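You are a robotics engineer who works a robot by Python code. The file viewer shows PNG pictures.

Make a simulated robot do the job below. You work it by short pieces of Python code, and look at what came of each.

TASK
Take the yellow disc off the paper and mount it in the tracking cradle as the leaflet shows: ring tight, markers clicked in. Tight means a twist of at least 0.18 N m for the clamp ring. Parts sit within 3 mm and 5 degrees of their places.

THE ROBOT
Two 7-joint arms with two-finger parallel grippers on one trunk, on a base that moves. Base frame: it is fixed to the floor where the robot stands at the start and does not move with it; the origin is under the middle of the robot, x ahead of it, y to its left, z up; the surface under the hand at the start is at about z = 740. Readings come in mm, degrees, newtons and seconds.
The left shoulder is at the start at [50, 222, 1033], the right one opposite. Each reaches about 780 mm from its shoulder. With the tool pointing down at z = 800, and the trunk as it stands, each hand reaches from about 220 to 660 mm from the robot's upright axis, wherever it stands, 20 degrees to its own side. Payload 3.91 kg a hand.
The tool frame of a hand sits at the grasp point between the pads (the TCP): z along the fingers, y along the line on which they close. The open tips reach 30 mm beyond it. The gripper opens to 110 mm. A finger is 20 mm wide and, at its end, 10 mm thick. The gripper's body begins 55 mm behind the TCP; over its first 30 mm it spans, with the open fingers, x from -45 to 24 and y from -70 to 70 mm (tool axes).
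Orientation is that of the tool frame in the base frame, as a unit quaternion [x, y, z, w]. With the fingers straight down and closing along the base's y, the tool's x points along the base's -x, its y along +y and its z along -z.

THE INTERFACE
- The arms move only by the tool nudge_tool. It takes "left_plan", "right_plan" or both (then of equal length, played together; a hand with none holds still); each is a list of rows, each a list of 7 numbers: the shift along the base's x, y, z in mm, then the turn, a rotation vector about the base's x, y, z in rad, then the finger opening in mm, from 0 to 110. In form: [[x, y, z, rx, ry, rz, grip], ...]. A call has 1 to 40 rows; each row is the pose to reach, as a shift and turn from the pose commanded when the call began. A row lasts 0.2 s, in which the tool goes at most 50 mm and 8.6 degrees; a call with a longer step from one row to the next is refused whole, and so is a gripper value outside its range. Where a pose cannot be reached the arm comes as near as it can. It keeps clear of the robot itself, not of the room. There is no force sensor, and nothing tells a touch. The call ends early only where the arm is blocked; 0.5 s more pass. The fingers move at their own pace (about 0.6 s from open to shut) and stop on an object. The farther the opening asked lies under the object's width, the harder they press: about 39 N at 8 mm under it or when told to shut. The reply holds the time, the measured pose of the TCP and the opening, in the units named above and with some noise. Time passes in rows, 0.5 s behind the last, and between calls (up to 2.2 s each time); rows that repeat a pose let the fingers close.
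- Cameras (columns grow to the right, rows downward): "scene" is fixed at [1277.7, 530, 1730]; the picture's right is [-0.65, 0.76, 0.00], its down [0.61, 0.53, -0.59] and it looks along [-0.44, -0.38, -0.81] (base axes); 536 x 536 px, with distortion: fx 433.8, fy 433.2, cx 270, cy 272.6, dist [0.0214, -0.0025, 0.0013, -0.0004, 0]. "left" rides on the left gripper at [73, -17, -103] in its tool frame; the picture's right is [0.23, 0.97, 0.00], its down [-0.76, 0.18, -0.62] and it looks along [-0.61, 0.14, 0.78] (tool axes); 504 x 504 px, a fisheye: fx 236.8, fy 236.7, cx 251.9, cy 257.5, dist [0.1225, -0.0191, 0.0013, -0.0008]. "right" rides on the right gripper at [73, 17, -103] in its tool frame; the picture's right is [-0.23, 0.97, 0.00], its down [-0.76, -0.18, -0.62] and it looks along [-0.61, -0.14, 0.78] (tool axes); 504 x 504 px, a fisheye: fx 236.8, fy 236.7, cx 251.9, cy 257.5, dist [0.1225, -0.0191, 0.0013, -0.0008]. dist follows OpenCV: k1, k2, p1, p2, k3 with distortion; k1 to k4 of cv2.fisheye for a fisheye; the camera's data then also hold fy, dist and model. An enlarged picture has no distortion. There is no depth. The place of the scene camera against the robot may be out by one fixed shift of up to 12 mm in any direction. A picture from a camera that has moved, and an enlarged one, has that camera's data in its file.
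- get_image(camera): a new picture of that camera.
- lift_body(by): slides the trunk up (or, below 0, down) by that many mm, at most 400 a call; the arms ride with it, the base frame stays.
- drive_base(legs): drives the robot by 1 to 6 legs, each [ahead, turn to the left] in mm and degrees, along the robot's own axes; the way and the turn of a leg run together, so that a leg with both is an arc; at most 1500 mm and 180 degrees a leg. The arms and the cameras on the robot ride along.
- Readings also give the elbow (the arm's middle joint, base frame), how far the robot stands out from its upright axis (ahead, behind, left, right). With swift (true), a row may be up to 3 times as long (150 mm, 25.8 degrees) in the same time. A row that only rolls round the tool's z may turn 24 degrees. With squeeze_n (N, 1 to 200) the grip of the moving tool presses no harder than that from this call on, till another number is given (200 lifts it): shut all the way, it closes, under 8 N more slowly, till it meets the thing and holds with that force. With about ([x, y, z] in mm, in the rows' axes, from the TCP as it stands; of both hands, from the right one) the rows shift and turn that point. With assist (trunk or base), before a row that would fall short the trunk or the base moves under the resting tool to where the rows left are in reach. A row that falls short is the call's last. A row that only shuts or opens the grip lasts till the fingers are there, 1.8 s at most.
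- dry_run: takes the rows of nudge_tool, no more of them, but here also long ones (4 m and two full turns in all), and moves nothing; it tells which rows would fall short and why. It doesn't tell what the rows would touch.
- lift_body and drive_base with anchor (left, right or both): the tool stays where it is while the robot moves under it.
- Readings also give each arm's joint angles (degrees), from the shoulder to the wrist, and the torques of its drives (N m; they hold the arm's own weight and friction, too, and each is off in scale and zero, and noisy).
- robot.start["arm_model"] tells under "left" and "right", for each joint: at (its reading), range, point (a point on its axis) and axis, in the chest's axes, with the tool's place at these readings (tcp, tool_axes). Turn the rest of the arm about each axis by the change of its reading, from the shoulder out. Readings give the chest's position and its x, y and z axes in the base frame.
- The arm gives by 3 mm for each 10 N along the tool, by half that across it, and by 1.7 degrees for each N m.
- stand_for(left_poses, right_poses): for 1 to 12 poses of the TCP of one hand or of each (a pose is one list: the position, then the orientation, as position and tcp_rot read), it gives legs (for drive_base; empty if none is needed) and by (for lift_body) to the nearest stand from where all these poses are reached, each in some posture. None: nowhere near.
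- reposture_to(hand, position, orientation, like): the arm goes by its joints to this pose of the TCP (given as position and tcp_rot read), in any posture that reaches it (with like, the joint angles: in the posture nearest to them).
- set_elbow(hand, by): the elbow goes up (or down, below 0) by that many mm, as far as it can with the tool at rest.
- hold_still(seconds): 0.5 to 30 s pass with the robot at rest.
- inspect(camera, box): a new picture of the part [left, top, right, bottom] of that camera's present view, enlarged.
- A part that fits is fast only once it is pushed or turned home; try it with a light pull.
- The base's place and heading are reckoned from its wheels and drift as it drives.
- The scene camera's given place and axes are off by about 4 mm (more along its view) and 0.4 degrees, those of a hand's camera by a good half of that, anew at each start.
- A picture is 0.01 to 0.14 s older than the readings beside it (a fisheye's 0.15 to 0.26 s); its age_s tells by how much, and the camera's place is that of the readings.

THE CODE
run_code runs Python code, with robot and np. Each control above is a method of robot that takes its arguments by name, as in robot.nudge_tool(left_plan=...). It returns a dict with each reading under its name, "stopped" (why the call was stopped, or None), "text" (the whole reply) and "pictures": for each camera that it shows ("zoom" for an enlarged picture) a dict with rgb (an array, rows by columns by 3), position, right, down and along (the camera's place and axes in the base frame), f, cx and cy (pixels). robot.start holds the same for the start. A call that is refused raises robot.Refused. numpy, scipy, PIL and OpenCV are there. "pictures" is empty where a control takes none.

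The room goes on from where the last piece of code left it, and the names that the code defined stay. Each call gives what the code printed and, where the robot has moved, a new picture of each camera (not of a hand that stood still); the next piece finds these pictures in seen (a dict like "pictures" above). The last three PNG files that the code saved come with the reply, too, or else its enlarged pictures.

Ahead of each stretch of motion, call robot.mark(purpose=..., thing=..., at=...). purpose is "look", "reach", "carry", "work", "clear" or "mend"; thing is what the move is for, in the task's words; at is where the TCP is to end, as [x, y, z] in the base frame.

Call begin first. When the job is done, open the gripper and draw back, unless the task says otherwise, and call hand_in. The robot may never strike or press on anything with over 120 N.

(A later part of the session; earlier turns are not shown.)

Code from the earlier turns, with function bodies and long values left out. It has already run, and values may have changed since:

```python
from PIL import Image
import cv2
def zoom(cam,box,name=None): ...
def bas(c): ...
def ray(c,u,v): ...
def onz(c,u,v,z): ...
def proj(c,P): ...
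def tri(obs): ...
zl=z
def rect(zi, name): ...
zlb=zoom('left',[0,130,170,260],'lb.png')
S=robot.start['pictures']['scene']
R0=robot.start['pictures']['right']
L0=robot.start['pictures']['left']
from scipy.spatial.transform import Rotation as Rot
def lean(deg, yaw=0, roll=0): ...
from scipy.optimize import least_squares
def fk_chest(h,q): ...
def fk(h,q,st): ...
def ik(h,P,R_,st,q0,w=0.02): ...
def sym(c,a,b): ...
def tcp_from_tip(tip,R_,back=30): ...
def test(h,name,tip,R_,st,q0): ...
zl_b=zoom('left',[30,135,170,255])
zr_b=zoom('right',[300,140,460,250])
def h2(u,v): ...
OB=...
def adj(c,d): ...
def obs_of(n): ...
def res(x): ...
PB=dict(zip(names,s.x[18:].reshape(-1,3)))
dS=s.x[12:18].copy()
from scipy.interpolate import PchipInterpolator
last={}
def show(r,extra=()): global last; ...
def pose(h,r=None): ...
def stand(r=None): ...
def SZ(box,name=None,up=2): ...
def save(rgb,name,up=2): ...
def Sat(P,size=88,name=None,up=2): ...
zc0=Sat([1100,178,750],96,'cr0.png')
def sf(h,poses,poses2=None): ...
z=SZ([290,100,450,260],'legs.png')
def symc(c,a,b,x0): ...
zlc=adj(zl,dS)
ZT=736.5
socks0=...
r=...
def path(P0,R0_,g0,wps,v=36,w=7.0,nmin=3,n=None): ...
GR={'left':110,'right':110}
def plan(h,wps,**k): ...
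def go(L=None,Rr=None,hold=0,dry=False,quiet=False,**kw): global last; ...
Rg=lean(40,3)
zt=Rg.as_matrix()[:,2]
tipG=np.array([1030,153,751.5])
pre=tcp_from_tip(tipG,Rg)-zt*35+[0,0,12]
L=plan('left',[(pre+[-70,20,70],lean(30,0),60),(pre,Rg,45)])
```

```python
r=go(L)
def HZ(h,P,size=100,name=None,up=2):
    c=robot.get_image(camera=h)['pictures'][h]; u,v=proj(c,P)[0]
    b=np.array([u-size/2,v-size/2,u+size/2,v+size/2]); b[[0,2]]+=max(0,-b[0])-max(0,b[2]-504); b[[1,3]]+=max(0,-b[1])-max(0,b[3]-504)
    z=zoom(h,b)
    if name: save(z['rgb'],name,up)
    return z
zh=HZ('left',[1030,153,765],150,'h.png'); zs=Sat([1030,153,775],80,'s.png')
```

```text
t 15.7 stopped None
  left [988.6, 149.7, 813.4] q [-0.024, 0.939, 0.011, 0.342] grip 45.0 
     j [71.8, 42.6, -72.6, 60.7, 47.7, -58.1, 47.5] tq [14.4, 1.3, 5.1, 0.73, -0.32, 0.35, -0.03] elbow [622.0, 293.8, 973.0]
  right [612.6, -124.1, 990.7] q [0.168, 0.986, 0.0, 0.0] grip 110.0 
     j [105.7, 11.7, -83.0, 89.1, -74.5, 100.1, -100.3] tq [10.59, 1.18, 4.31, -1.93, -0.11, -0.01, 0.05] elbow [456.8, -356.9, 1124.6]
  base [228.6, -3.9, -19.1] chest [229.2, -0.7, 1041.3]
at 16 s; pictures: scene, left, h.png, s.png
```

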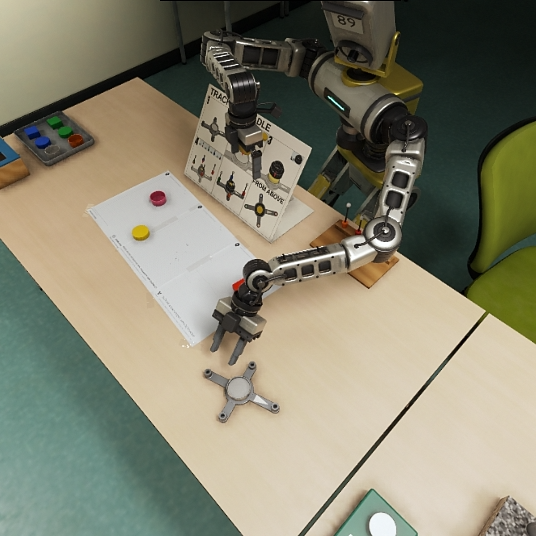

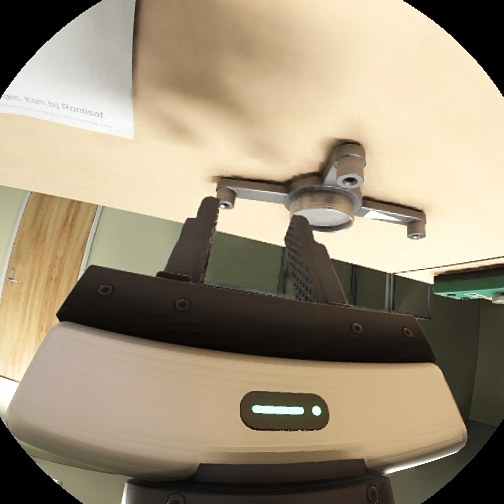

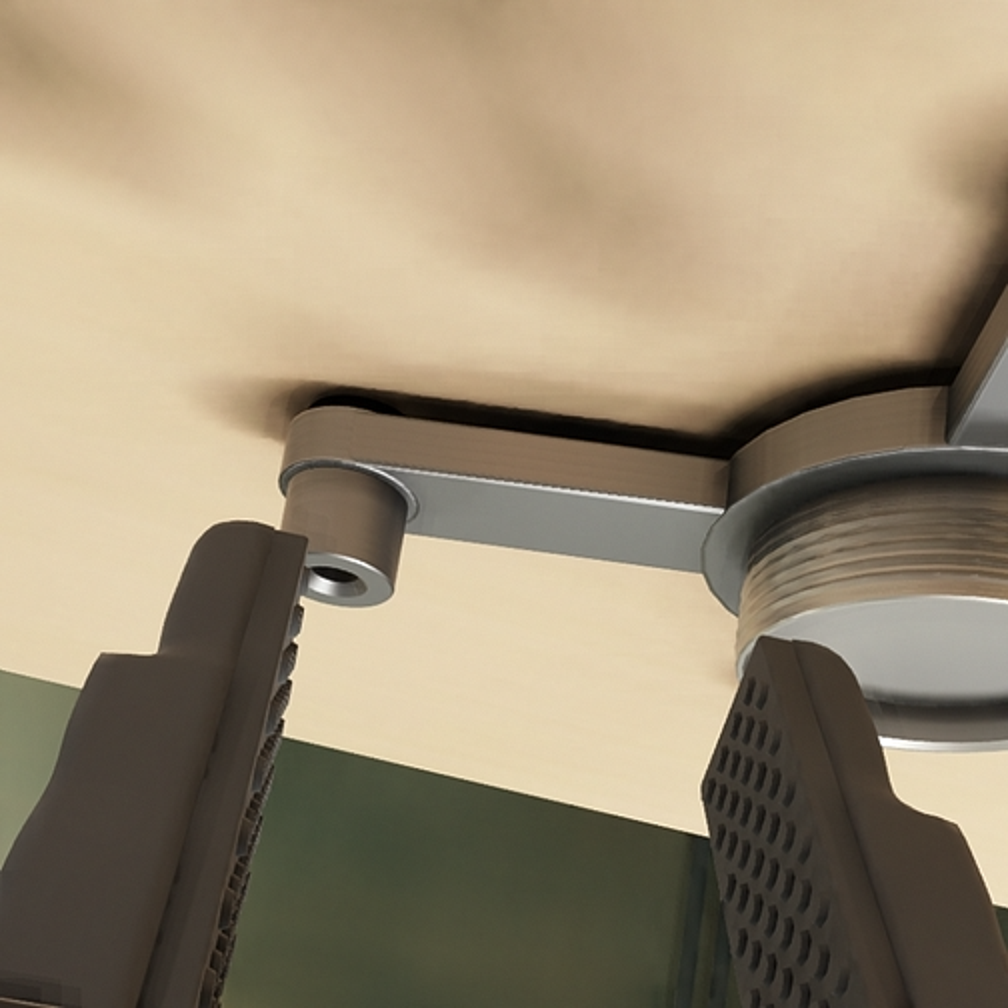

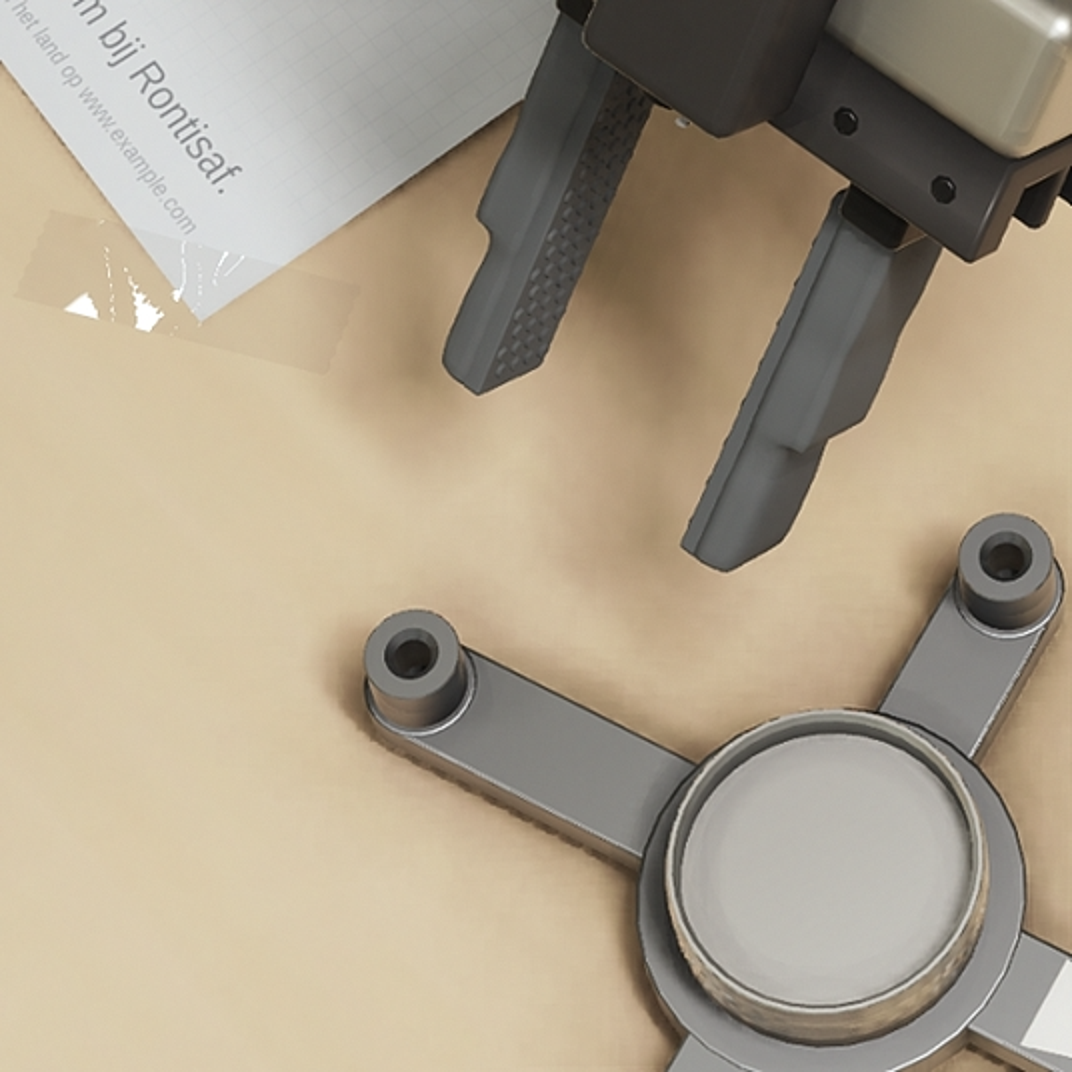

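```python
S1=robot.get_image(camera='scene')['pictures']['scene']
dif=np.abs(cv2.GaussianBlur(S1['rgb'],(3,3),0).astype(int)-cv2.GaussianBlur(S['rgb'],(3,3),0).astype(int)).sum(2)
save(np.clip(dif*2,0,255).astype(np.uint8),'dif.png',1.5)
zs1=SZ([192,342,288,438],'s.png'); zh1=zoom('left',[275,125,435,285]); save(zh1['rgb'],'h.png')
```

```text
at 16 s; pictures: dif.png, s.png, h.png
```

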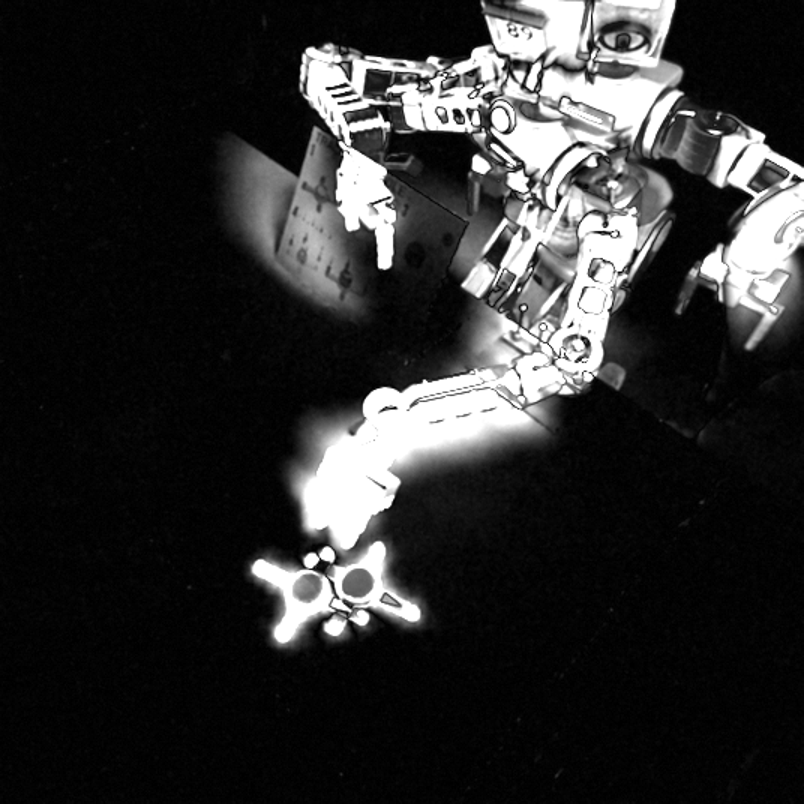

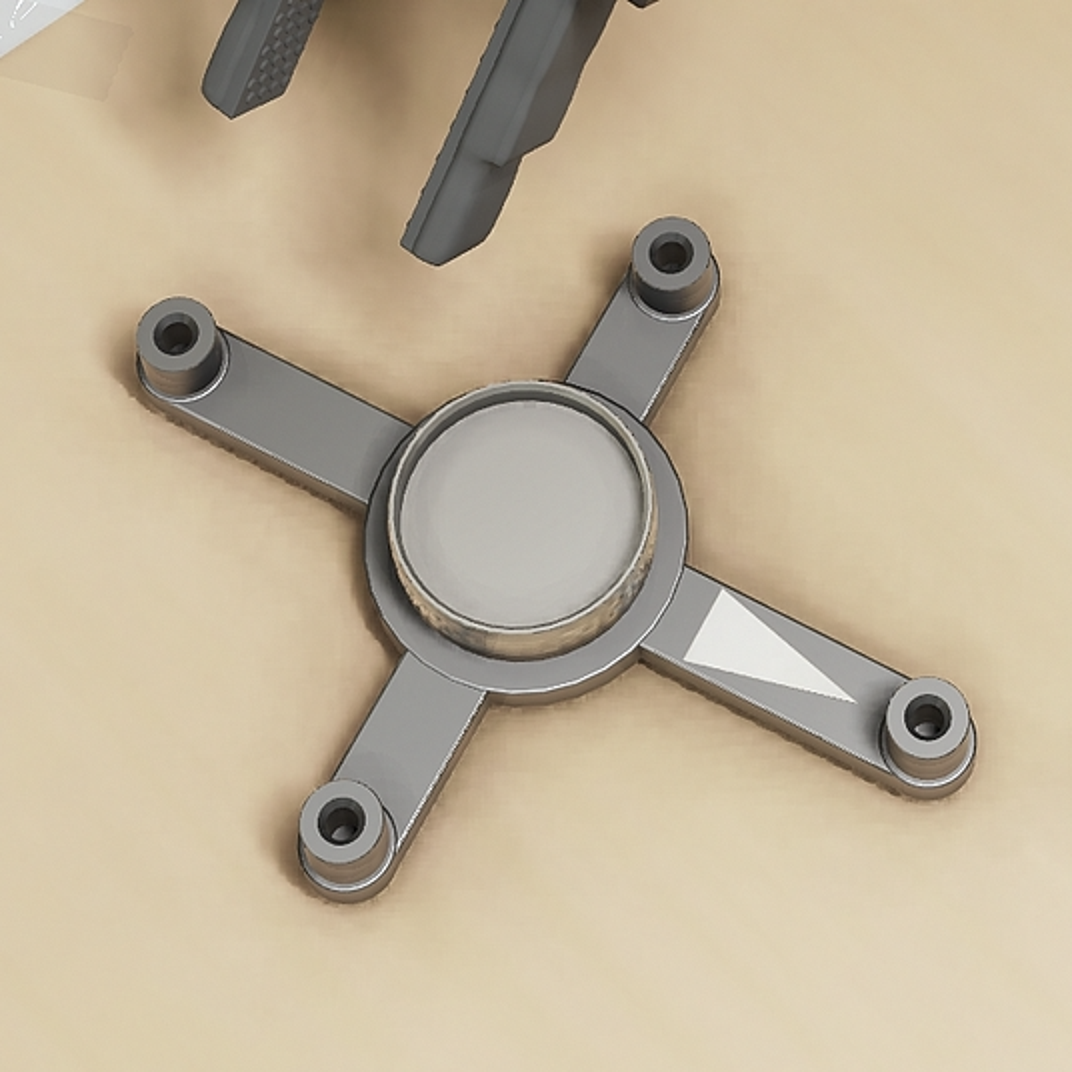

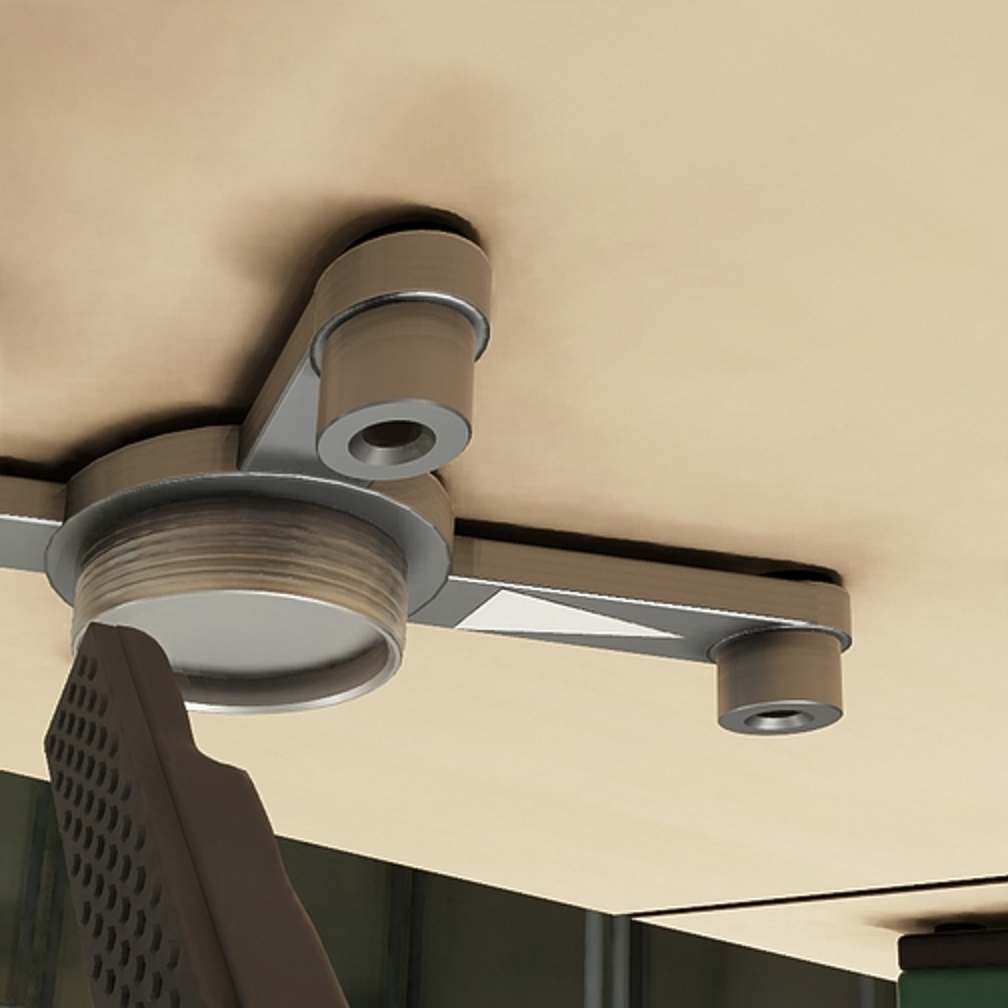

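```python
MOUNT={}
for h,c in (('left',L0),('right',R0)):
    P,R_=pose(h,robot.start); Rm=R_.as_matrix(); MOUNT[h]=((np.array(c['position'])-P)@Rm, bas(c)@Rm); print(h,MOUNT[h][0])
def tool_of(c,h):
    Rm=Rot.from_matrix(bas(c).T@MOUNT[h][1]).as_matrix(); return np.array(c['position'])-Rm@MOUNT[h][0],Rm
def adjh(c,h,d):
    _,Rm=tool_of(c,h); return adj(c,np.r_[Rm@d[:3],Rm@d[3:6]])
def unadj(c,d=None):
    d=dS if d is None else d
    c=dict(c); c['position']=np.array(c['position'])-d[:3]; Rm=Rot.from_rotvec(np.radians(d[3:6])).inv()
    for k in ('right','down','along'): c[k]=Rm.apply(np.array(c[k],float))
    return c
zs_r,zs1_r=unadj(zs),unadj(zs1)
Pt,Rt=tool_of(zh1,'left'); print(Pt,pose('left')[0])
# observations: (cam kind, cam, name, uv, sigma)
OBS=[]
for k,(c,o) in OB.items():
    for n,uv in o.items(): OBS.append((k,c,n,h2(*uv),0.9))
OBS.append(('L',zlb,'Bo',(94,270),1.0))
for n,uv in dict(cb=(670,254),cg=(177,334),co=(340,820),cr=(926,717),tri=(857,703)).items(): OBS.append(('S',zs1_r,n,h2(*uv),0.6))
for n,uv in dict(cb=(394,438),cr=(780,717),tri=(684,637)).items(): OBS.append(('L',zh1,n,h2(*uv),0.8))
OBS.append(('L',zh,'cg',h2(341,580),1.0))
FO=[('L',zh,(1,-1),h2(307,537)),('L',zh,(1,1),h2(760,637)),('L',zh,(-1,1),h2(703,795)),('S',zs_r,(-1,-1),h2(479,394)),('S',zs_r,(1,-1),h2(543,362)),('S',zs_r,(-1,1),h2(681,545))]
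nm=sorted({o[2] for o in OBS})
X0={n:(PB[n] if n in PB else None) for n in nm}
for n in nm:
    if X0[n] is None:
        o=[o for o in OBS if o[2]==n and o[0]=='S'][0]; X0[n]=onz(adj(o[1],dS),*o[3],757)
def res(x):
    d={'L':x[:6],'R':x[6:12],'S':x[12:18]}; fw,fz,fg=x[18:21]; dr=x[21:24]; Pn=dict(zip(nm,x[24:].reshape(-1,3))); r=[]
    def cam(k,c): return adj(c,d['S']) if k=='S' else adjh(c,{'L':'left','R':'right'}[k],d[k])
    for k,c,n,uv,sg in OBS:
        P=Pn[n]+(dr if (k=='L' and n[0] in 'ct') else 0)
        r+=list((proj(cam(k,c),P)[0]-uv)/sg)
    for k,c,(sx,sy),uv in FO:
        P=Pt+Rt@np.array([sx*fw,sy*(22.5+fg),fz])-(dr if k=='S' else 0)
        r+=list((proj(cam(k,c),P)[0]-uv)/1.0)
    for k in 'LRS': r+=list(d[k][:3]/(7 if k=='S' else 1.6))+list(d[k][3:]/(0.3 if k=='S' else 0.2))
    r+=[(fw-9)/2,(fz-30)/0.3,fg/0.5]+list(dr/[6,6,1.0])
    for a in 'orbg': r+=list((Pn['B'+a]-Pn['J'+a])[:2]/0.3)
    for a,b in (('br','bl'),('bl','fl'),('fl','fr'),('Jo','Jr'),('Jr','Jb'),('Jb','Jg'),('rbr','rbl'),('rbr','rfr'),('cb','cg'),('cb','co'),('cb','cr')): r.append((Pn[a][2]-Pn[b][2])/0.2)
    return np.array(r)
s=least_squares(res,np.r_[np.zeros(12),dS,9,30,0,0,0,0,np.ravel([X0[n] for n in nm])])
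print(s.x[:18].reshape(3,6),s.x[18:24],np.sqrt(np.mean(s.fun**2)))
PN=dict(zip(nm,s.x[24:].reshape(-1,3)))
for n in ('cb','cg','co','cr','tri','fl','Jb','Bo'): print(n,PN[n])
print(s.fun[2*len(OBS)-18:2*len(OBS)+12])
```

```text
left [  74.8   -17.09 -103.83]
right [  72.3   16.5 -102.3]
[990.71 150.33 813.71] [988.6 149.7 813.4]
[[  1.34  -3.35  -6.09  -0.79   0.42  -0.04]
 [  2.99   1.24  -2.22   0.06   0.33  -0.07]
 [-12.78  -1.29  -2.12  -0.51   0.21  -0.39]] [10.87 30.3   2.23  9.42 -4.19 -1.12] 1.942570716216574
cb [964.14 208.11 764.51]
cg [1044.63  140.58  764.49]
co [1095.86  240.33  764.51]
cr [1004.83  316.    764.99]
tri [1008.62  300.34  752.96]
fl [584.   297.55 748.12]
Jb [462.47 222.46 781.86]
Bo [453.43 122.96 852.27]
[-6.34 -1.9  -5.78 -3.81  0.    0.    0.46  0.84 -1.23  0.15  4.68  1.77
 -0.51 -3.19  1.19  0.03  7.52 -1.27 -3.63  1.12 -2.83 -0.9  -5.2   1.47
  2.37  1.09  6.06  0.52  9.12  4.97]
at 16 s; pictures: none, as the robot has not moved
```

```python
for i in range(4):
    rr=robot.get_image(camera='left'); c=rr['pictures']['left']; print(c['position'],np.round(c['along'],4).tolist(),np.round(c['right'],4).tolist(),c['age_s'])
print(rr['text'],rr['taken'])
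for c in (zh,zh1,seen['left']): print(c['position'],np.round(c['along'],4).tolist(),c['f'],c['cx'],c['cy'])
P,R_=pose('left'); print(P+R_.apply([73,-17,-103]))
for h,c in (('left',L0),('right',R0)):
    P,R_=pose(h,robot.start); print(h,c['position'],P+R_.apply([73,-17 if h=='left' else 17,-103]),np.round(bas(c)@R_.as_matrix(),4).tolist())
print(zl_b['position'],zr_b['position'],zlb['position'])
P,R_=pose('left');print(np.round(bas(zh1)@R_.as_matrix(),4).tolist())
```

```text
[867.8 126.3 845.1] [0.958, 0.1944, -0.2106] [-0.227, 0.9633, -0.1433] 0.208
[867.8 126.3 845.1] [0.958, 0.1944, -0.2106] [-0.227, 0.9633, -0.1433] 0.208
[867.8 126.3 845.1] [0.958, 0.1944, -0.2106] [-0.227, 0.9633, -0.1433] 0.208
[867.8 126.3 845.1] [0.958, 0.1944, -0.2106] [-0.227, 0.9633, -0.1433] 0.208
taken 
[867.8 126.3 845.1] [0.958, 0.1944, -0.2106] 721.6 251.4 450.5
[867.8 126.3 845.1] [0.958, 0.1944, -0.2106] 570.5 -56.3 416.0
[867.8 126.3 845.1] [0.958, 0.1944, -0.2106] 236.8 251.9 257.5
[867.53 126.16 845.24]
left [ 309.7  410.6 1078.5] [ 311.5   410.69 1077.67] [[0.2283, 0.9736, 0.0017], [-0.7627, 0.1799, -0.6212], [-0.6052, 0.1404, 0.7836]]
right [ 329.7   27.7 1082.8] [ 329.    28.2 1083.5] [[-0.2279, 0.9737, -0.0009], [-0.7615, -0.1788, -0.623], [-0.6068, -0.1412, 0.7823]]
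[ 309.7  410.6 1078.5] [ 329.7   27.7 1082.8] [ 309.7  410.6 1078.5]
[[0.2296, 0.9733, -0.0003], [-0.7628, 0.1798, -0.6211], [-0.6045, 0.1428, 0.7836]]
at 16 s; pictures: none, as the robot has not moved
```

```python
for h,sg in (('left',-1),('right',1)):
    pos=np.array([73,17*sg,-103.]); rt=np.array([-sg*17,73,0.]); rt/=np.linalg.norm(rt)
    hz=np.array([-73,-17*sg,0.])/np.hypot(73,17); al=hz*0.6224+np.array([0,0,0.7827]); al/=np.linalg.norm(al)
    MOUNT[h]=(pos,np.array([rt,np.cross(al,rt),al]))
print(np.round(MOUNT['left'][1],4).tolist())
Pt,Rt=tool_of(zh1,'left'); print(Pt)
s=least_squares(res,np.r_[np.zeros(12),dS,9,30,0,0,0,0,np.ravel([X0[n] for n in nm])])
print(s.x[:18].reshape(3,6),s.x[18:24],np.sqrt(np.mean(s.fun**2)))
PN=dict(zip(nm,s.x[24:].reshape(-1,3)))
for n in ('cb','cg','co','cr','tri','fl','Jb','Bo'): print(n,PN[n])
print(s.fun[2*len(OBS)-18:2*len(OBS)+12])
# raw predictions
for sx,sy in ((1,-1),(1,1),(-1,1),(-1,-1)):
    P=Pt+Rt@np.array([sx*10,sy*22.5,30]); print(sx,sy,proj(zh,P)[0]*2+.5,proj(zs,P)[0]*2+.5)
print(tri([(zs1,*h2(670,254)),(zh1,*h2(394,438))]),tri([(zs1,*h2(926,717)),(zh1,*h2(780,717))]),tri([(zs1,*h2(177,334)),(zh,*h2(341,580))]),tri([(zs1,*h2(857,703)),(zh1,*h2(684,637))]))
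```

```text
[[0.2268, 0.9739, 0.0], [-0.7623, 0.1775, -0.6224], [-0.6062, 0.1412, 0.7827]]
[988.78 150.03 813.03]
[[  3.08  -3.73  -6.48  -0.82   0.44  -0.09]
 [  4.06   1.33  -2.27   0.04   0.39  -0.11]
 [-14.3   -1.75  -3.5   -0.5    0.27  -0.38]] [10.87 30.31  2.18  9.81 -4.6  -1.24] 1.9765782599696378
cb [961.85 208.05 763.93]
cg [1042.28  140.68  763.91]
co [1093.47  240.34  763.93]
cr [1002.46  315.89  764.38]
tri [1006.23  300.25  752.32]
fl [582.16 297.59 748.45]
Jb [460.78 222.49 782.2 ]
Bo [451.81 123.07 852.56]
[-6.57 -1.85 -5.7  -3.73  0.   -0.    0.42  0.8  -1.29  0.16  4.83  1.69
 -0.47 -3.02  1.25  0.03  7.4  -1.29 -3.75  1.24 -2.81 -1.13 -5.2   1.38
  2.54  1.04  6.18  0.41  9.18  5.04]
1 -1 [302.9  537.14] [547.36 332.53]
1 1 [739.31 630.79] [737.82 473.38]
-1 1 [680.51 788.85] [675.11 506.51]
-1 -1 [276.11 709.12] [482.4  362.74]
(array([975.82, 207.94, 759.95]), [4.96, 4.96]) (array([1017.72,  316.32,  760.76]), [4.74, 4.74]) (array([1056.01,  139.8 ,  761.45]), [4.88, 4.88]) (array([1021.43,  300.43,  747.9 ]), [5.08, 5.08])
at 16 s; pictures: none, as the robot has not moved
```

```python
r=robot.hold_still(seconds=1.5); show(r)
zs2=SZ([192,342,288,438],'s.png'); zh2=zoom('left',[200,110,450,300]); save(zh2['rgb'],'h.png')
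```

```text
t 17.5 stopped None
  left [988.6, 149.8, 813.6] q [-0.024, 0.939, 0.011, 0.342] grip 45.0 
     j [71.9, 42.6, -72.6, 60.7, 47.7, -58.1, 47.5] tq [14.04, 1.76, 4.93, 0.93, -0.4, 0.43, 0.0] elbow [622.0, 293.8, 973.0]
  right [612.6, -124.1, 990.7] q [0.168, 0.986, 0.0, 0.0] grip 110.0 
     j [105.7, 11.7, -83.0, 89.1, -74.5, 100.1, -100.3] tq [10.52, 0.88, 4.33, -1.72, -0.11, 0.0, 0.05] elbow [456.8, -356.9, 1124.6]
  base [228.6, -3.9, -19.1] chest [229.2, -0.6, 1041.3]
at 18 s; pictures: scene, s.png, h.png
```

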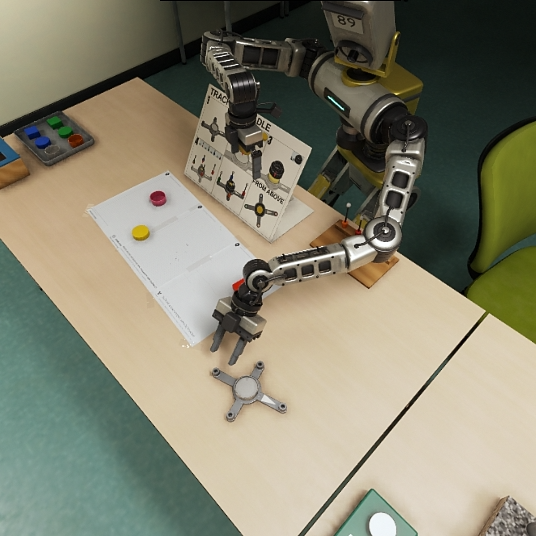

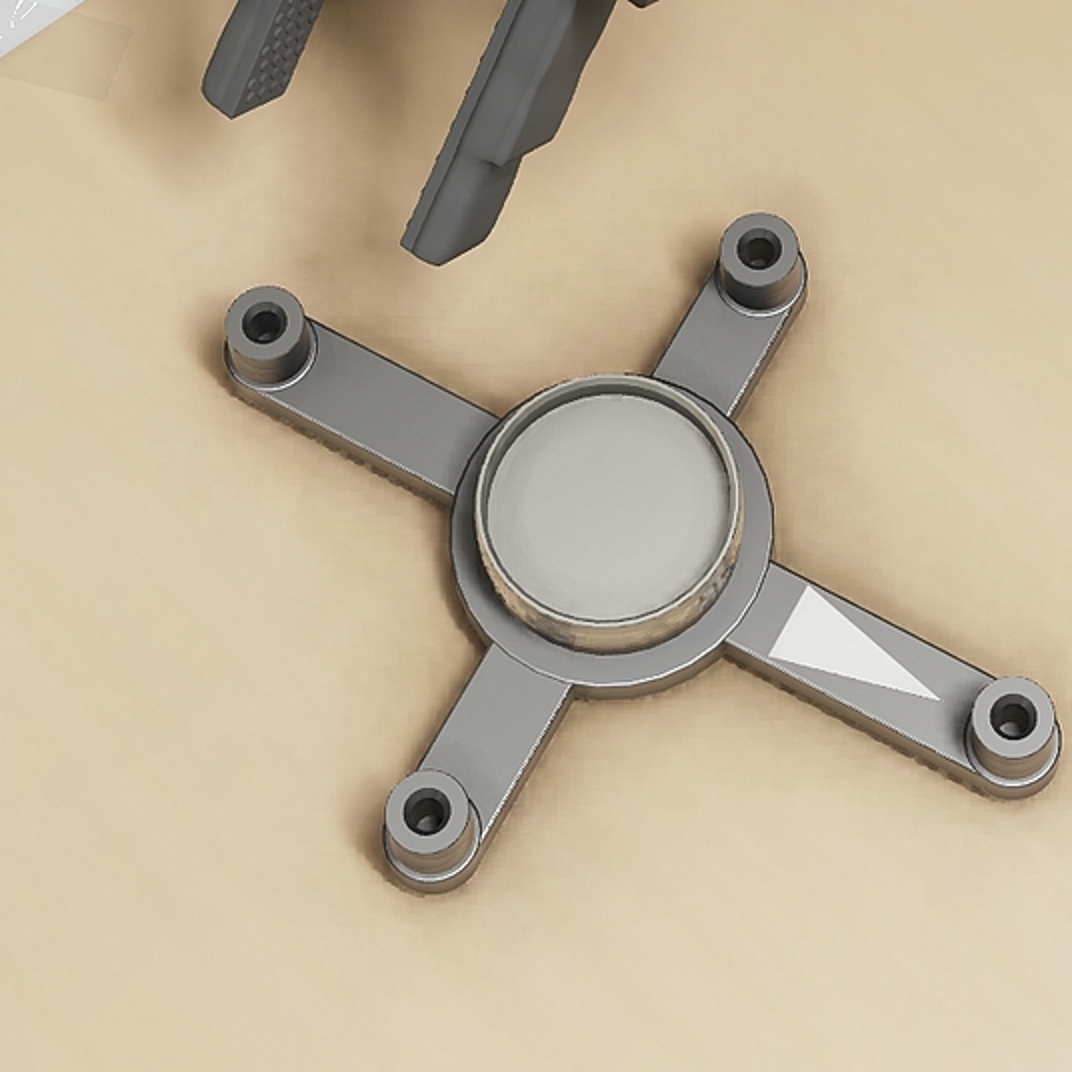

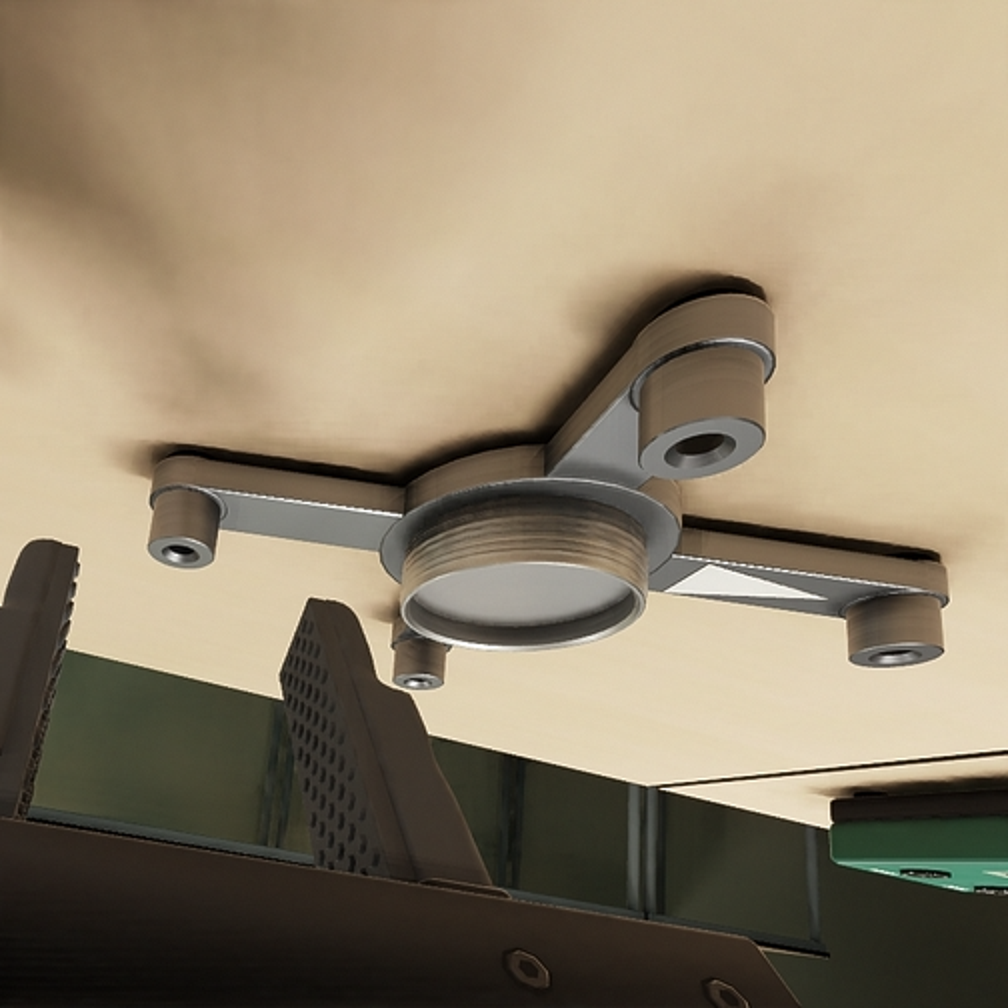

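```python
zs2_r=unadj(zs2)
OBS=[o for o in OBS if o[2] not in ('cb','cg','co','cr','tri')]
for n,uv in dict(cb=(759,249),cg=(264,324),co=(426,811),cr=(1012,717),tri=(940,700)).items(): OBS.append(('S',zs2_r,n,h2(*uv),0.6))
for n,uv in dict(cb=(703,448),cr=(895,656),tri=(831,597),cg=(181,552),co=(418,681)).items(): OBS.append(('L',zh2,n,h2(*uv),0.6))
s=least_squares(res,np.r_[np.zeros(12),dS,9,30,0,0,0,0,np.ravel([X0[n] for n in nm])])
print(s.x[:18].reshape(3,6),s.x[18:24],np.sqrt(np.mean(s.fun**2)))
PN=dict(zip(nm,s.x[24:].reshape(-1,3)))
for n in ('cb','cg','co','cr','tri','fl','Jb','Bo'): print(n,PN[n])
print(s.fun[2*len(OBS)-20:2*len(OBS)+12])
```

```text
[[-0.39 -1.92  1.38 -0.24 -0.08 -0.07]
 [ 0.13 -0.19 -0.84  0.2   0.17 -0.24]
 [-7.17 -5.55  3.72 -0.05  0.11 -0.21]] [ 9.97 29.99  0.82 -1.06 -2.75 -0.05] 0.8025247330738988
cb [957.   224.46 762.52]
cg [1038.18  155.94  762.4 ]
co [1090.67  253.54  762.49]
cr [1000.04  330.26  762.66]
tri [1003.01  314.43  749.89]
fl [587.98 297.29 745.08]
Jb [466.35 221.79 778.62]
Bo [457.82 121.63 848.68]
[ 0.16  0.03  0.43 -0.16  0.03 -0.04 -0.95  0.53  0.63 -0.14 -0.11 -0.07
  0.85 -0.88 -0.6  -0.05 -0.48  0.92 -0.04  0.28 -0.    0.86  1.   -0.49
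 -0.96 -0.56 -0.25 -0.26  0.31  0.35 -0.44 -0.43]
at 18 s; pictures: none, as the robot has not moved
```

```python
dL,dR,dS=s.x[:6].copy(),s.x[6:12].copy(),s.x[12:18].copy(); DR=s.x[21:24].copy(); Sc=adj(S,dS)
DH={'left':dL,'right':dR}
def toW(c): # hand camera: robot frame -> world frame
    c=dict(c); c['position']=np.array(c['position'])-DR; return c
def HZ(h,P,size=100,name=None,up=2):
    c=toW(adjh(robot.get_image(camera=h)['pictures'][h],h,DH[h])); u,v=proj(c,P)[0]
    b=np.array([u-size/2,v-size/2,u+size/2,v+size/2]); b[[0,2]]+=max(0,-b[0])-max(0,b[2]-504); b[[1,3]]+=max(0,-b[1])-max(0,b[3]-504)
    z0=zoom(h,b); z=toW(adjh(z0,h,DH[h])); z['tool']=tool_of(z0,h); z['raw']=z0
    if name: save(z['rgb'],name,up)
    return z
def circ(C,r,n=90,ax=None):
    a=np.linspace(0,2*np.pi,n,endpoint=False); p=np.c_[r*np.cos(a),r*np.sin(a),0*a]
    if ax is not None: p=Rot.align_vectors([ax],[[0,0,1]])[0].apply(p)
    return np.array(C)+p
def over(c,sets,name,up=2,crop=None):
    im=np.array(Image.fromarray(c['rgb']).resize((c['rgb'].shape[1]*up,c['rgb'].shape[0]*up),Image.BICUBIC))
    cols=[(255,0,0),(0,255,255),(0,255,0),(255,0,255),(0,80,255),(255,160,0)]
    for i,P in enumerate(sets):
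        for u,v in (proj(c,P)+0.5)*up-0.5:
            if abs(u)<5000 and abs(v)<5000: cv2.circle(im,(int(round(u*8)),int(round(v*8))),10,cols[i%6],-1,cv2.LINE_AA,3)
    if crop: im=im[crop[1]:crop[3],crop[0]:crop[2]]
    Image.fromarray(im).save(name); return im
cs2=adj(zs2_r,dS); ch2=toW(adjh(zh2,'left',dL))
def fitc(obs,C0,r0,fix=None):
    # obs: (cam,u,v) points on one level circle
    def f(x):
        z_=x[2] if fix is None else fix; out=[]
        for c,u,v in obs:
            pr=proj(c,circ([x[0],x[1],z_],x[3],720)); q=np.array([u,v]); i=np.argmin(np.linalg.norm(pr-q,axis=1)); t=pr[(i+1)%720]-pr[i-1]; t/=np.linalg.norm(t); out.append(t[0]*(q-pr[i])[1]-t[1]*(q-pr[i])[0])
        return np.r_[out,1e-3*(x[2]-C0[2])]
    s=least_squares(f,np.r_[C0,r0],diff_step=1e-5); return s.x,np.abs(s.fun).max()
rim=[(cs2,*h2(*p)) for p in ((475,500),(743,500),(615,373),(607,624))]+[(ch2,*h2(*p)) for p in ((400,605),(648,603),(525,652),(520,562))]
print(fitc(rim,[1019,242,763],28))
C=np.array([1019.3,242.2,0])
x,_=fitc(rim,[1019,242,763],28)
sets=[circ(x[:3],x[3]),circ(x[:3],25.3),circ(x[:3]-[0,0,6],25.3),circ([x[0],x[1],750],33.5),circ(PN['cb'],8,30),circ(PN['cb'],4.3,20),circ(PN['cb']-[0,0,22],9.5,30)]
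_=over(cs2,sets,'s.png'); _=over(ch2,sets,'h.png')
```

```text
(array([1019.63,  238.07,  765.9 ,   27.43]), np.float64(1.2621557405722617))
at 18 s; pictures: s.png, h.png
```

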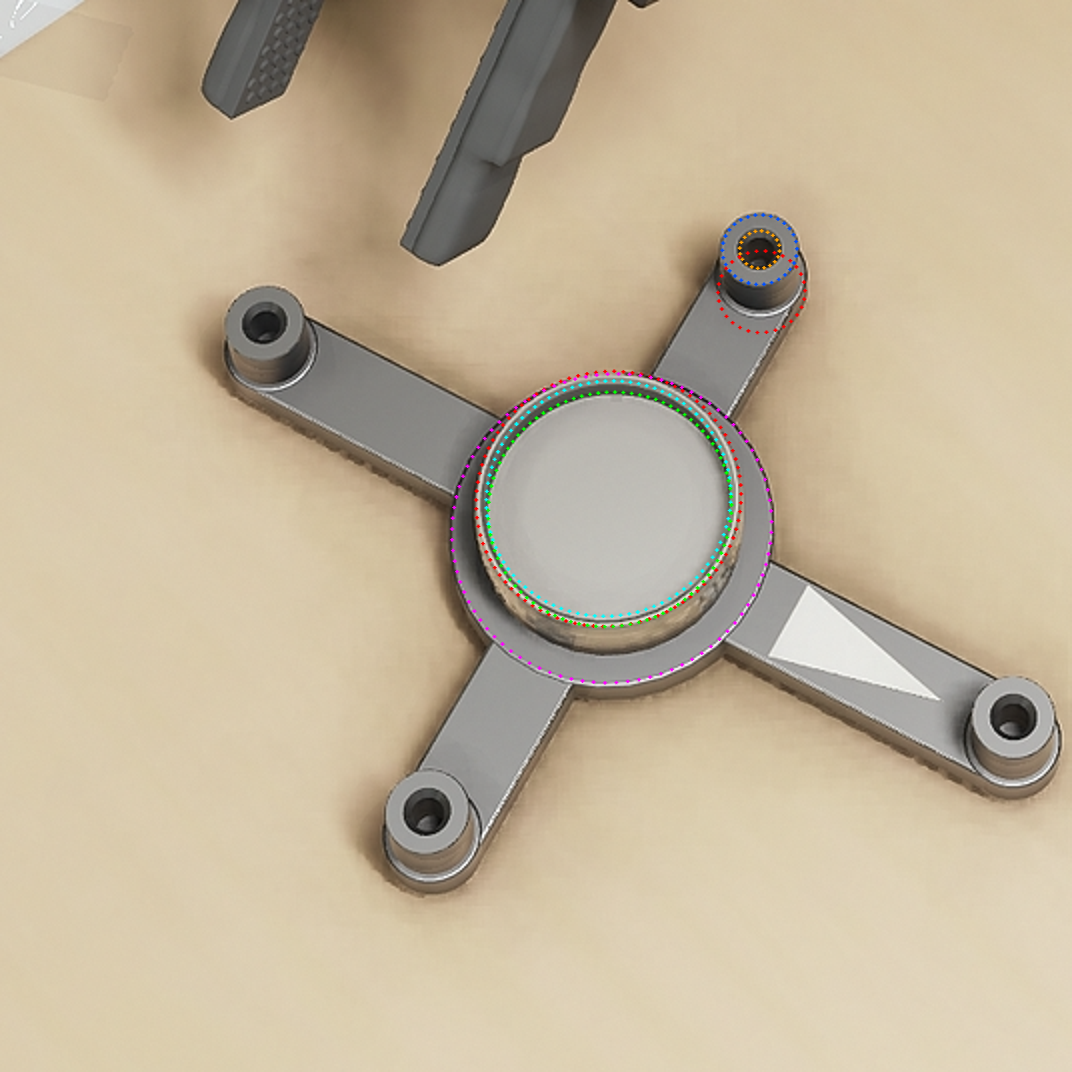

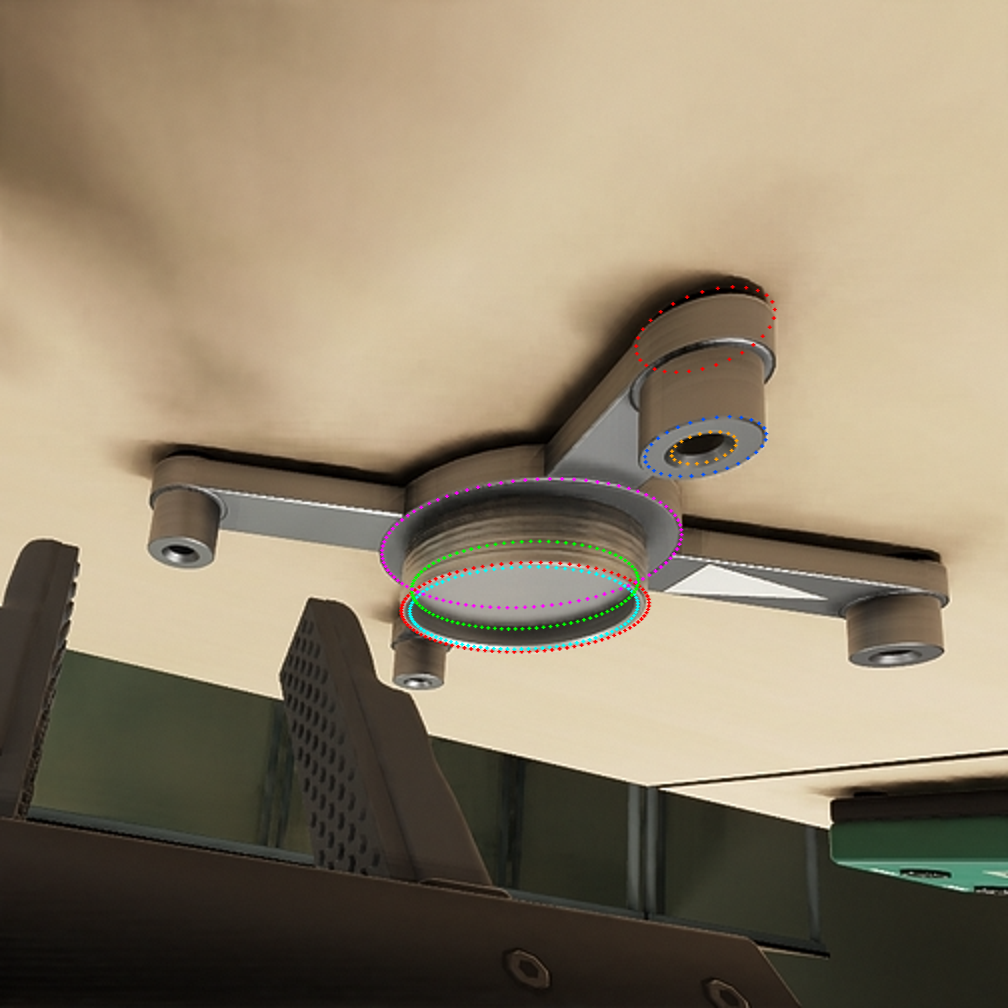

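```python
HUB=np.array([1019.6,238.1,765.9])
Rg=lean(38,6); fw=np.array([np.cos(np.radians(6)),np.sin(np.radians(6)),0])
tipG=np.array([HUB[0],HUB[1],760.0])+fw*6+DR
G=tcp_from_tip(tipG,Rg)
robot.mark(purpose='reach',thing='tracking cradle',at=G.tolist())
L=plan('left',[(G+[-6,-8,30],Rg,78),(G,Rg,76)],v=22)
go(L,dry=True)
r=go(L); print(G)
zh=HZ('left',HUB,190,'h.png'); zs=Sat(HUB,70,'s.png')
```

```text
DRY every row is in reach
t 19.7 stopped None
  left [1005.5, 234.8, 784.6] q [-0.05, 0.945, 0.013, 0.323] grip 75.9 
     j [69.2, 44.6, -70.4, 47.7, 55.4, -50.6, 35.3] tq [13.55, 3.13, 4.1, 1.18, -0.28, 0.48, 0.03] elbow [615.3, 308.0, 971.9]
  right [612.6, -124.1, 990.7] q [0.168, 0.986, 0.0, 0.0] grip 110.0 
     j [105.5, 11.8, -83.2, 89.4, -74.7, 99.9, -100.2] tq [10.65, 0.74, 4.43, -1.87, -0.11, 0.0, 0.05] elbow [456.9, -361.8, 1125.9]
  base [228.6, -3.9, -19.1] chest [229.0, -1.2, 1045.5]
[1006.14  234.05  783.59]
at 20 s; pictures: scene, left, h.png, s.png
```

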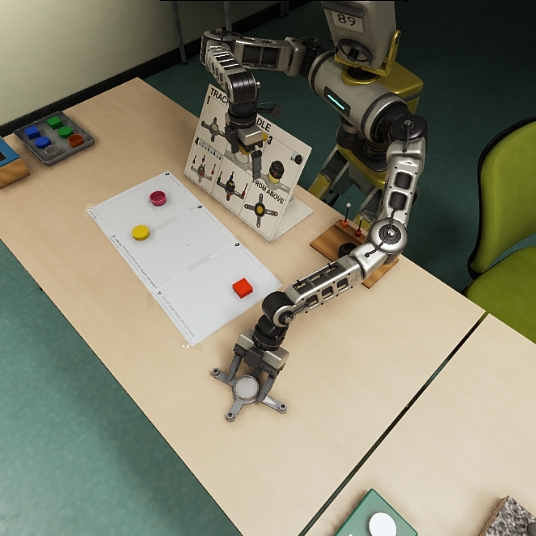

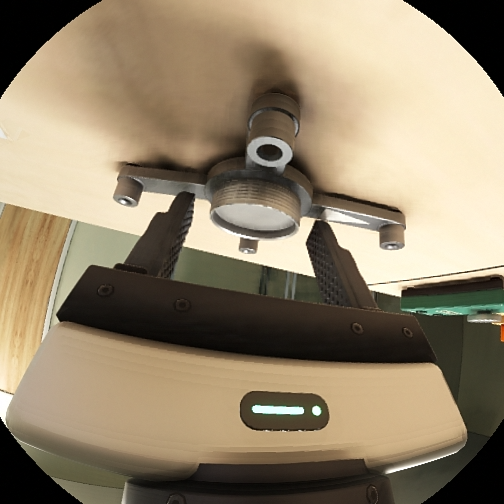

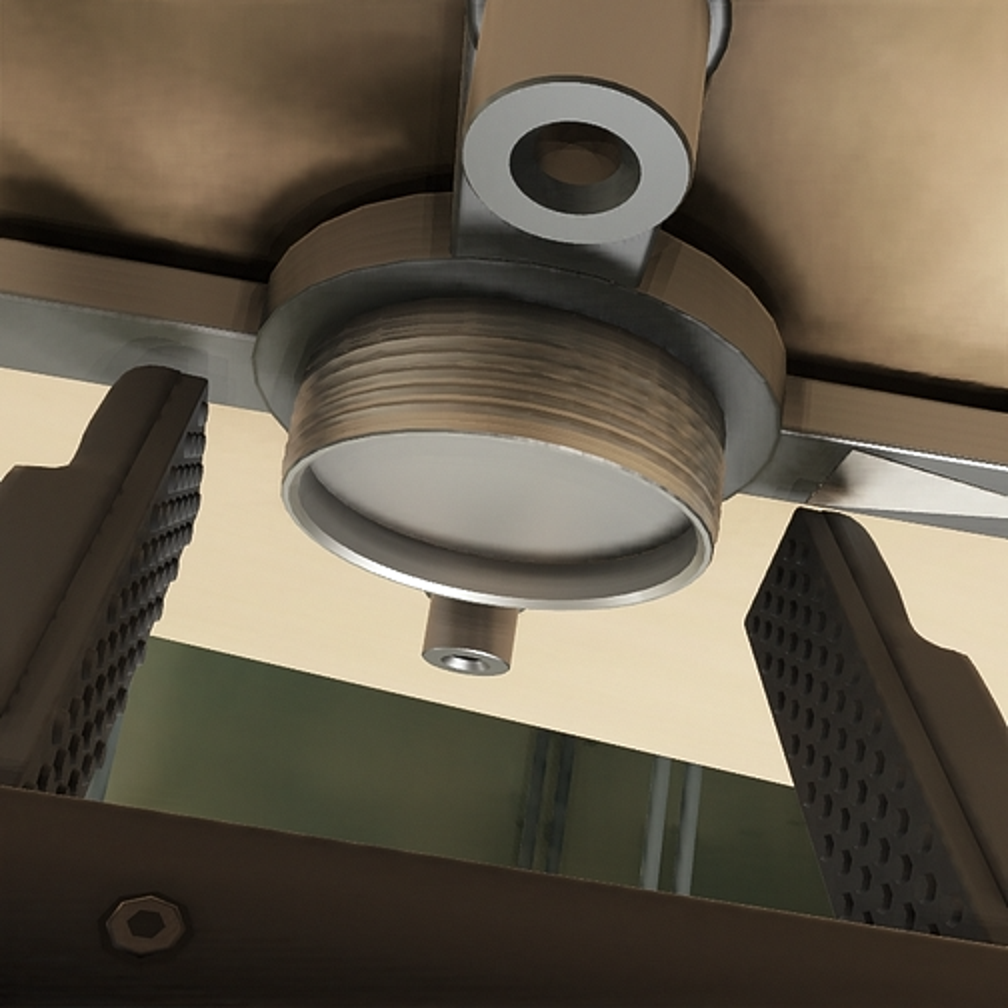

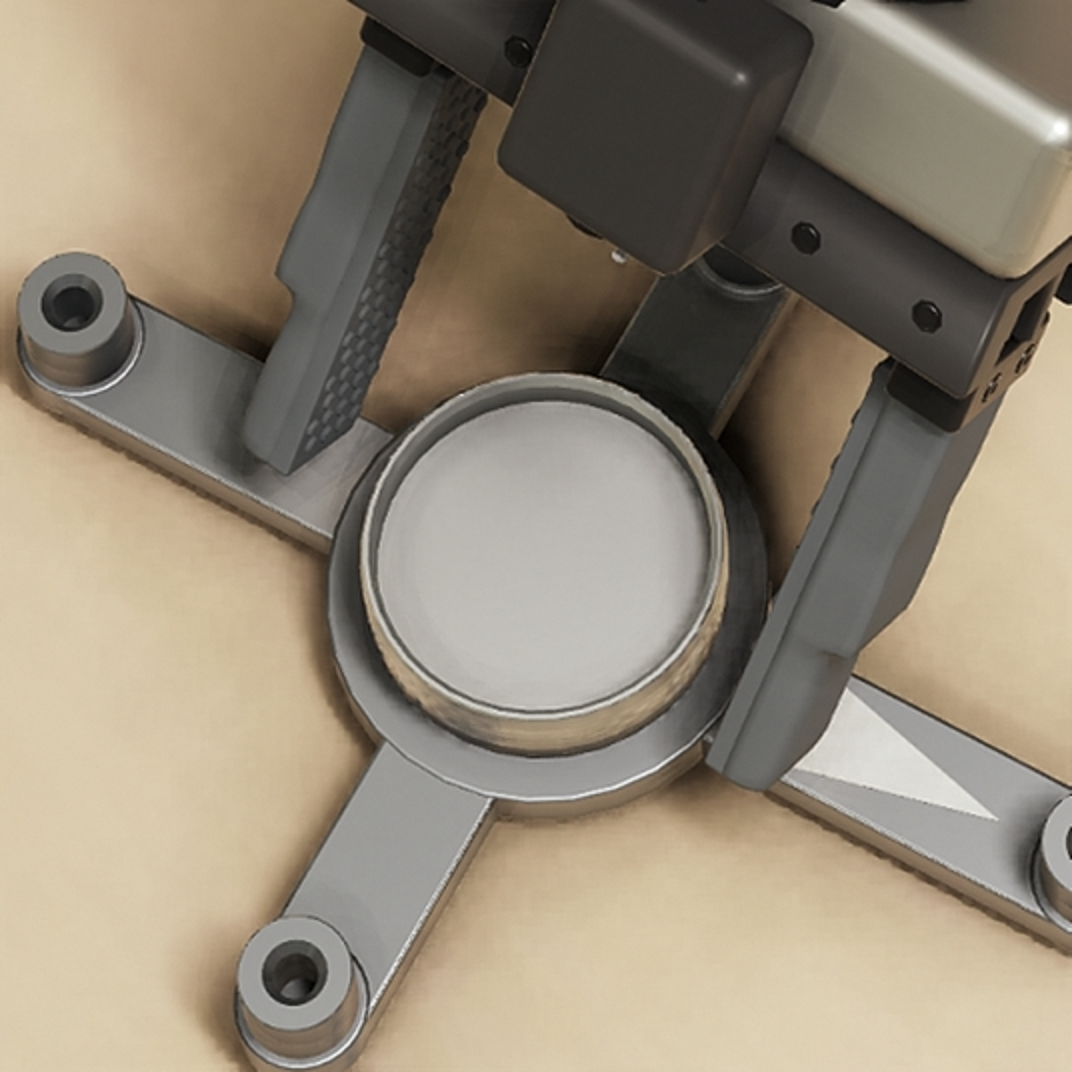

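```python
def grip(h,g,dp=(0,0,0),n=1,**kw):
    rows=[[*map(float,dp),0,0,0,float(g)]]*n
    return go(L=rows,**kw) if h=='left' else go(Rr=rows,**kw)
tq0=np.array(last['left_joint torques'])
r=grip('left',0,n=2)
Pg,Rg_=pose('left')
W=np.array([728,245,765.9])
yaw=Rot.from_euler('z',-16,degrees=True)
off=Pg-(HUB+DR)
PW=W+DR+yaw.apply(off); RW=yaw*Rg_
Lc=plan('left',[(Pg+[-4,0,14],Rg_,0),(Pg*0.85+PW*0.15+[0,0,26],Rot.from_euler('z',-2,degrees=True)*Rg_,0),(PW*0.88+Pg*0.12+[0,0,26],Rot.from_euler('z',-14,degrees=True)*Rg_,0),(PW+[0,0,10],RW,0)],v=28)
d=go(Lc,dry=True); print(len(Lc))
```

```text
t 20.6 stopped None
  left [1005.4, 234.4, 784.5] q [-0.049, 0.945, 0.013, 0.324] grip 54.4 
     j [69.1, 44.6, -70.4, 47.8, 55.4, -50.5, 35.3] tq [13.91, 2.49, 4.32, 0.76, -0.37, 0.32, -0.09] elbow [615.3, 308.0, 971.9]
  right [612.4, -124.1, 990.8] q [0.168, 0.986, 0.0, 0.0] grip 110.0 
     j [105.5, 11.8, -83.2, 89.4, -74.7, 99.9, -100.2] tq [10.63, 1.09, 4.47, -1.78, -0.12, -0.06, 0.07] elbow [456.9, -361.8, 1125.9]
  base [228.6, -3.9, -19.1] chest [228.9, -1.3, 1045.5]
DRY every row is in reach
15
at 21 s; pictures: scene, left
```

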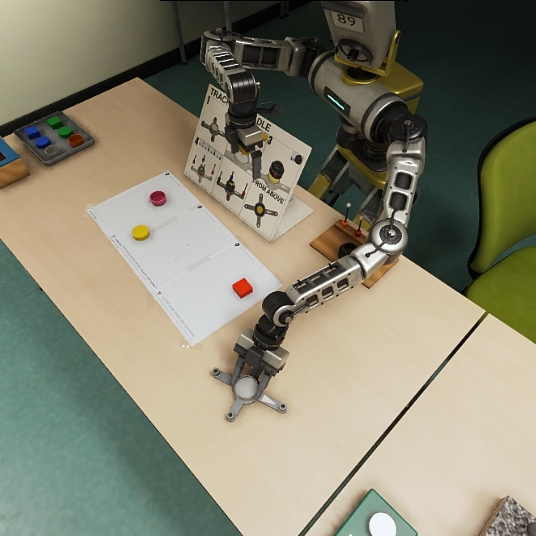

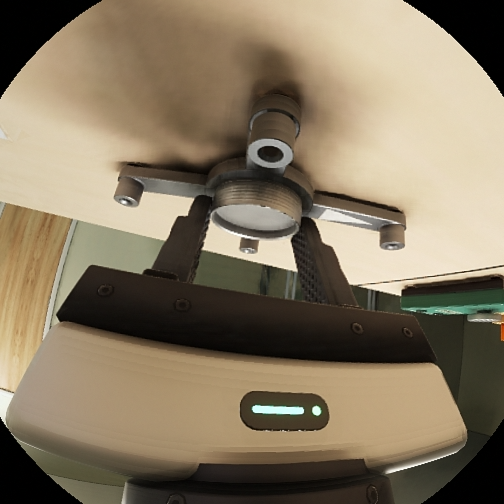

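```python
robot.mark(purpose='carry',thing='tracking cradle',at=PW.tolist())
ref=seen['left']['rgb'].copy()
r=go([[0,0,3,0,0,0,0],[-1,0,8,0,0,0,0],[-3,0,13,0,0,0,0]])
im=robot.get_image(camera='left')['pictures']['left']['rgb']
save(np.hstack([ref[70:290,100:420],im[70:290,100:420]]),'h.png')
```

```text
t 21.7 stopped None
  left [1002.6, 234.4, 796.7] q [-0.049, 0.945, 0.016, 0.324] grip 54.3 
     j [69.8, 46.4, -70.1, 51.4, 54.6, -52.8, 36.6] tq [17.28, 3.14, 6.28, 1.47, -0.8, 1.28, 0.01] elbow [611.9, 317.4, 973.8]
  right [612.8, -123.2, 990.5] q [0.168, 0.986, 0.0, 0.0] grip 110.0 
     j [105.5, 11.8, -83.2, 89.3, -74.7, 99.9, -100.2] tq [10.48, 0.97, 4.44, -1.94, -0.09, -0.01, 0.08] elbow [456.9, -361.8, 1125.9]
  base [228.6, -3.9, -19.1] chest [229.5, -1.1, 1044.3]
at 22 s; pictures: scene, left, h.png
```

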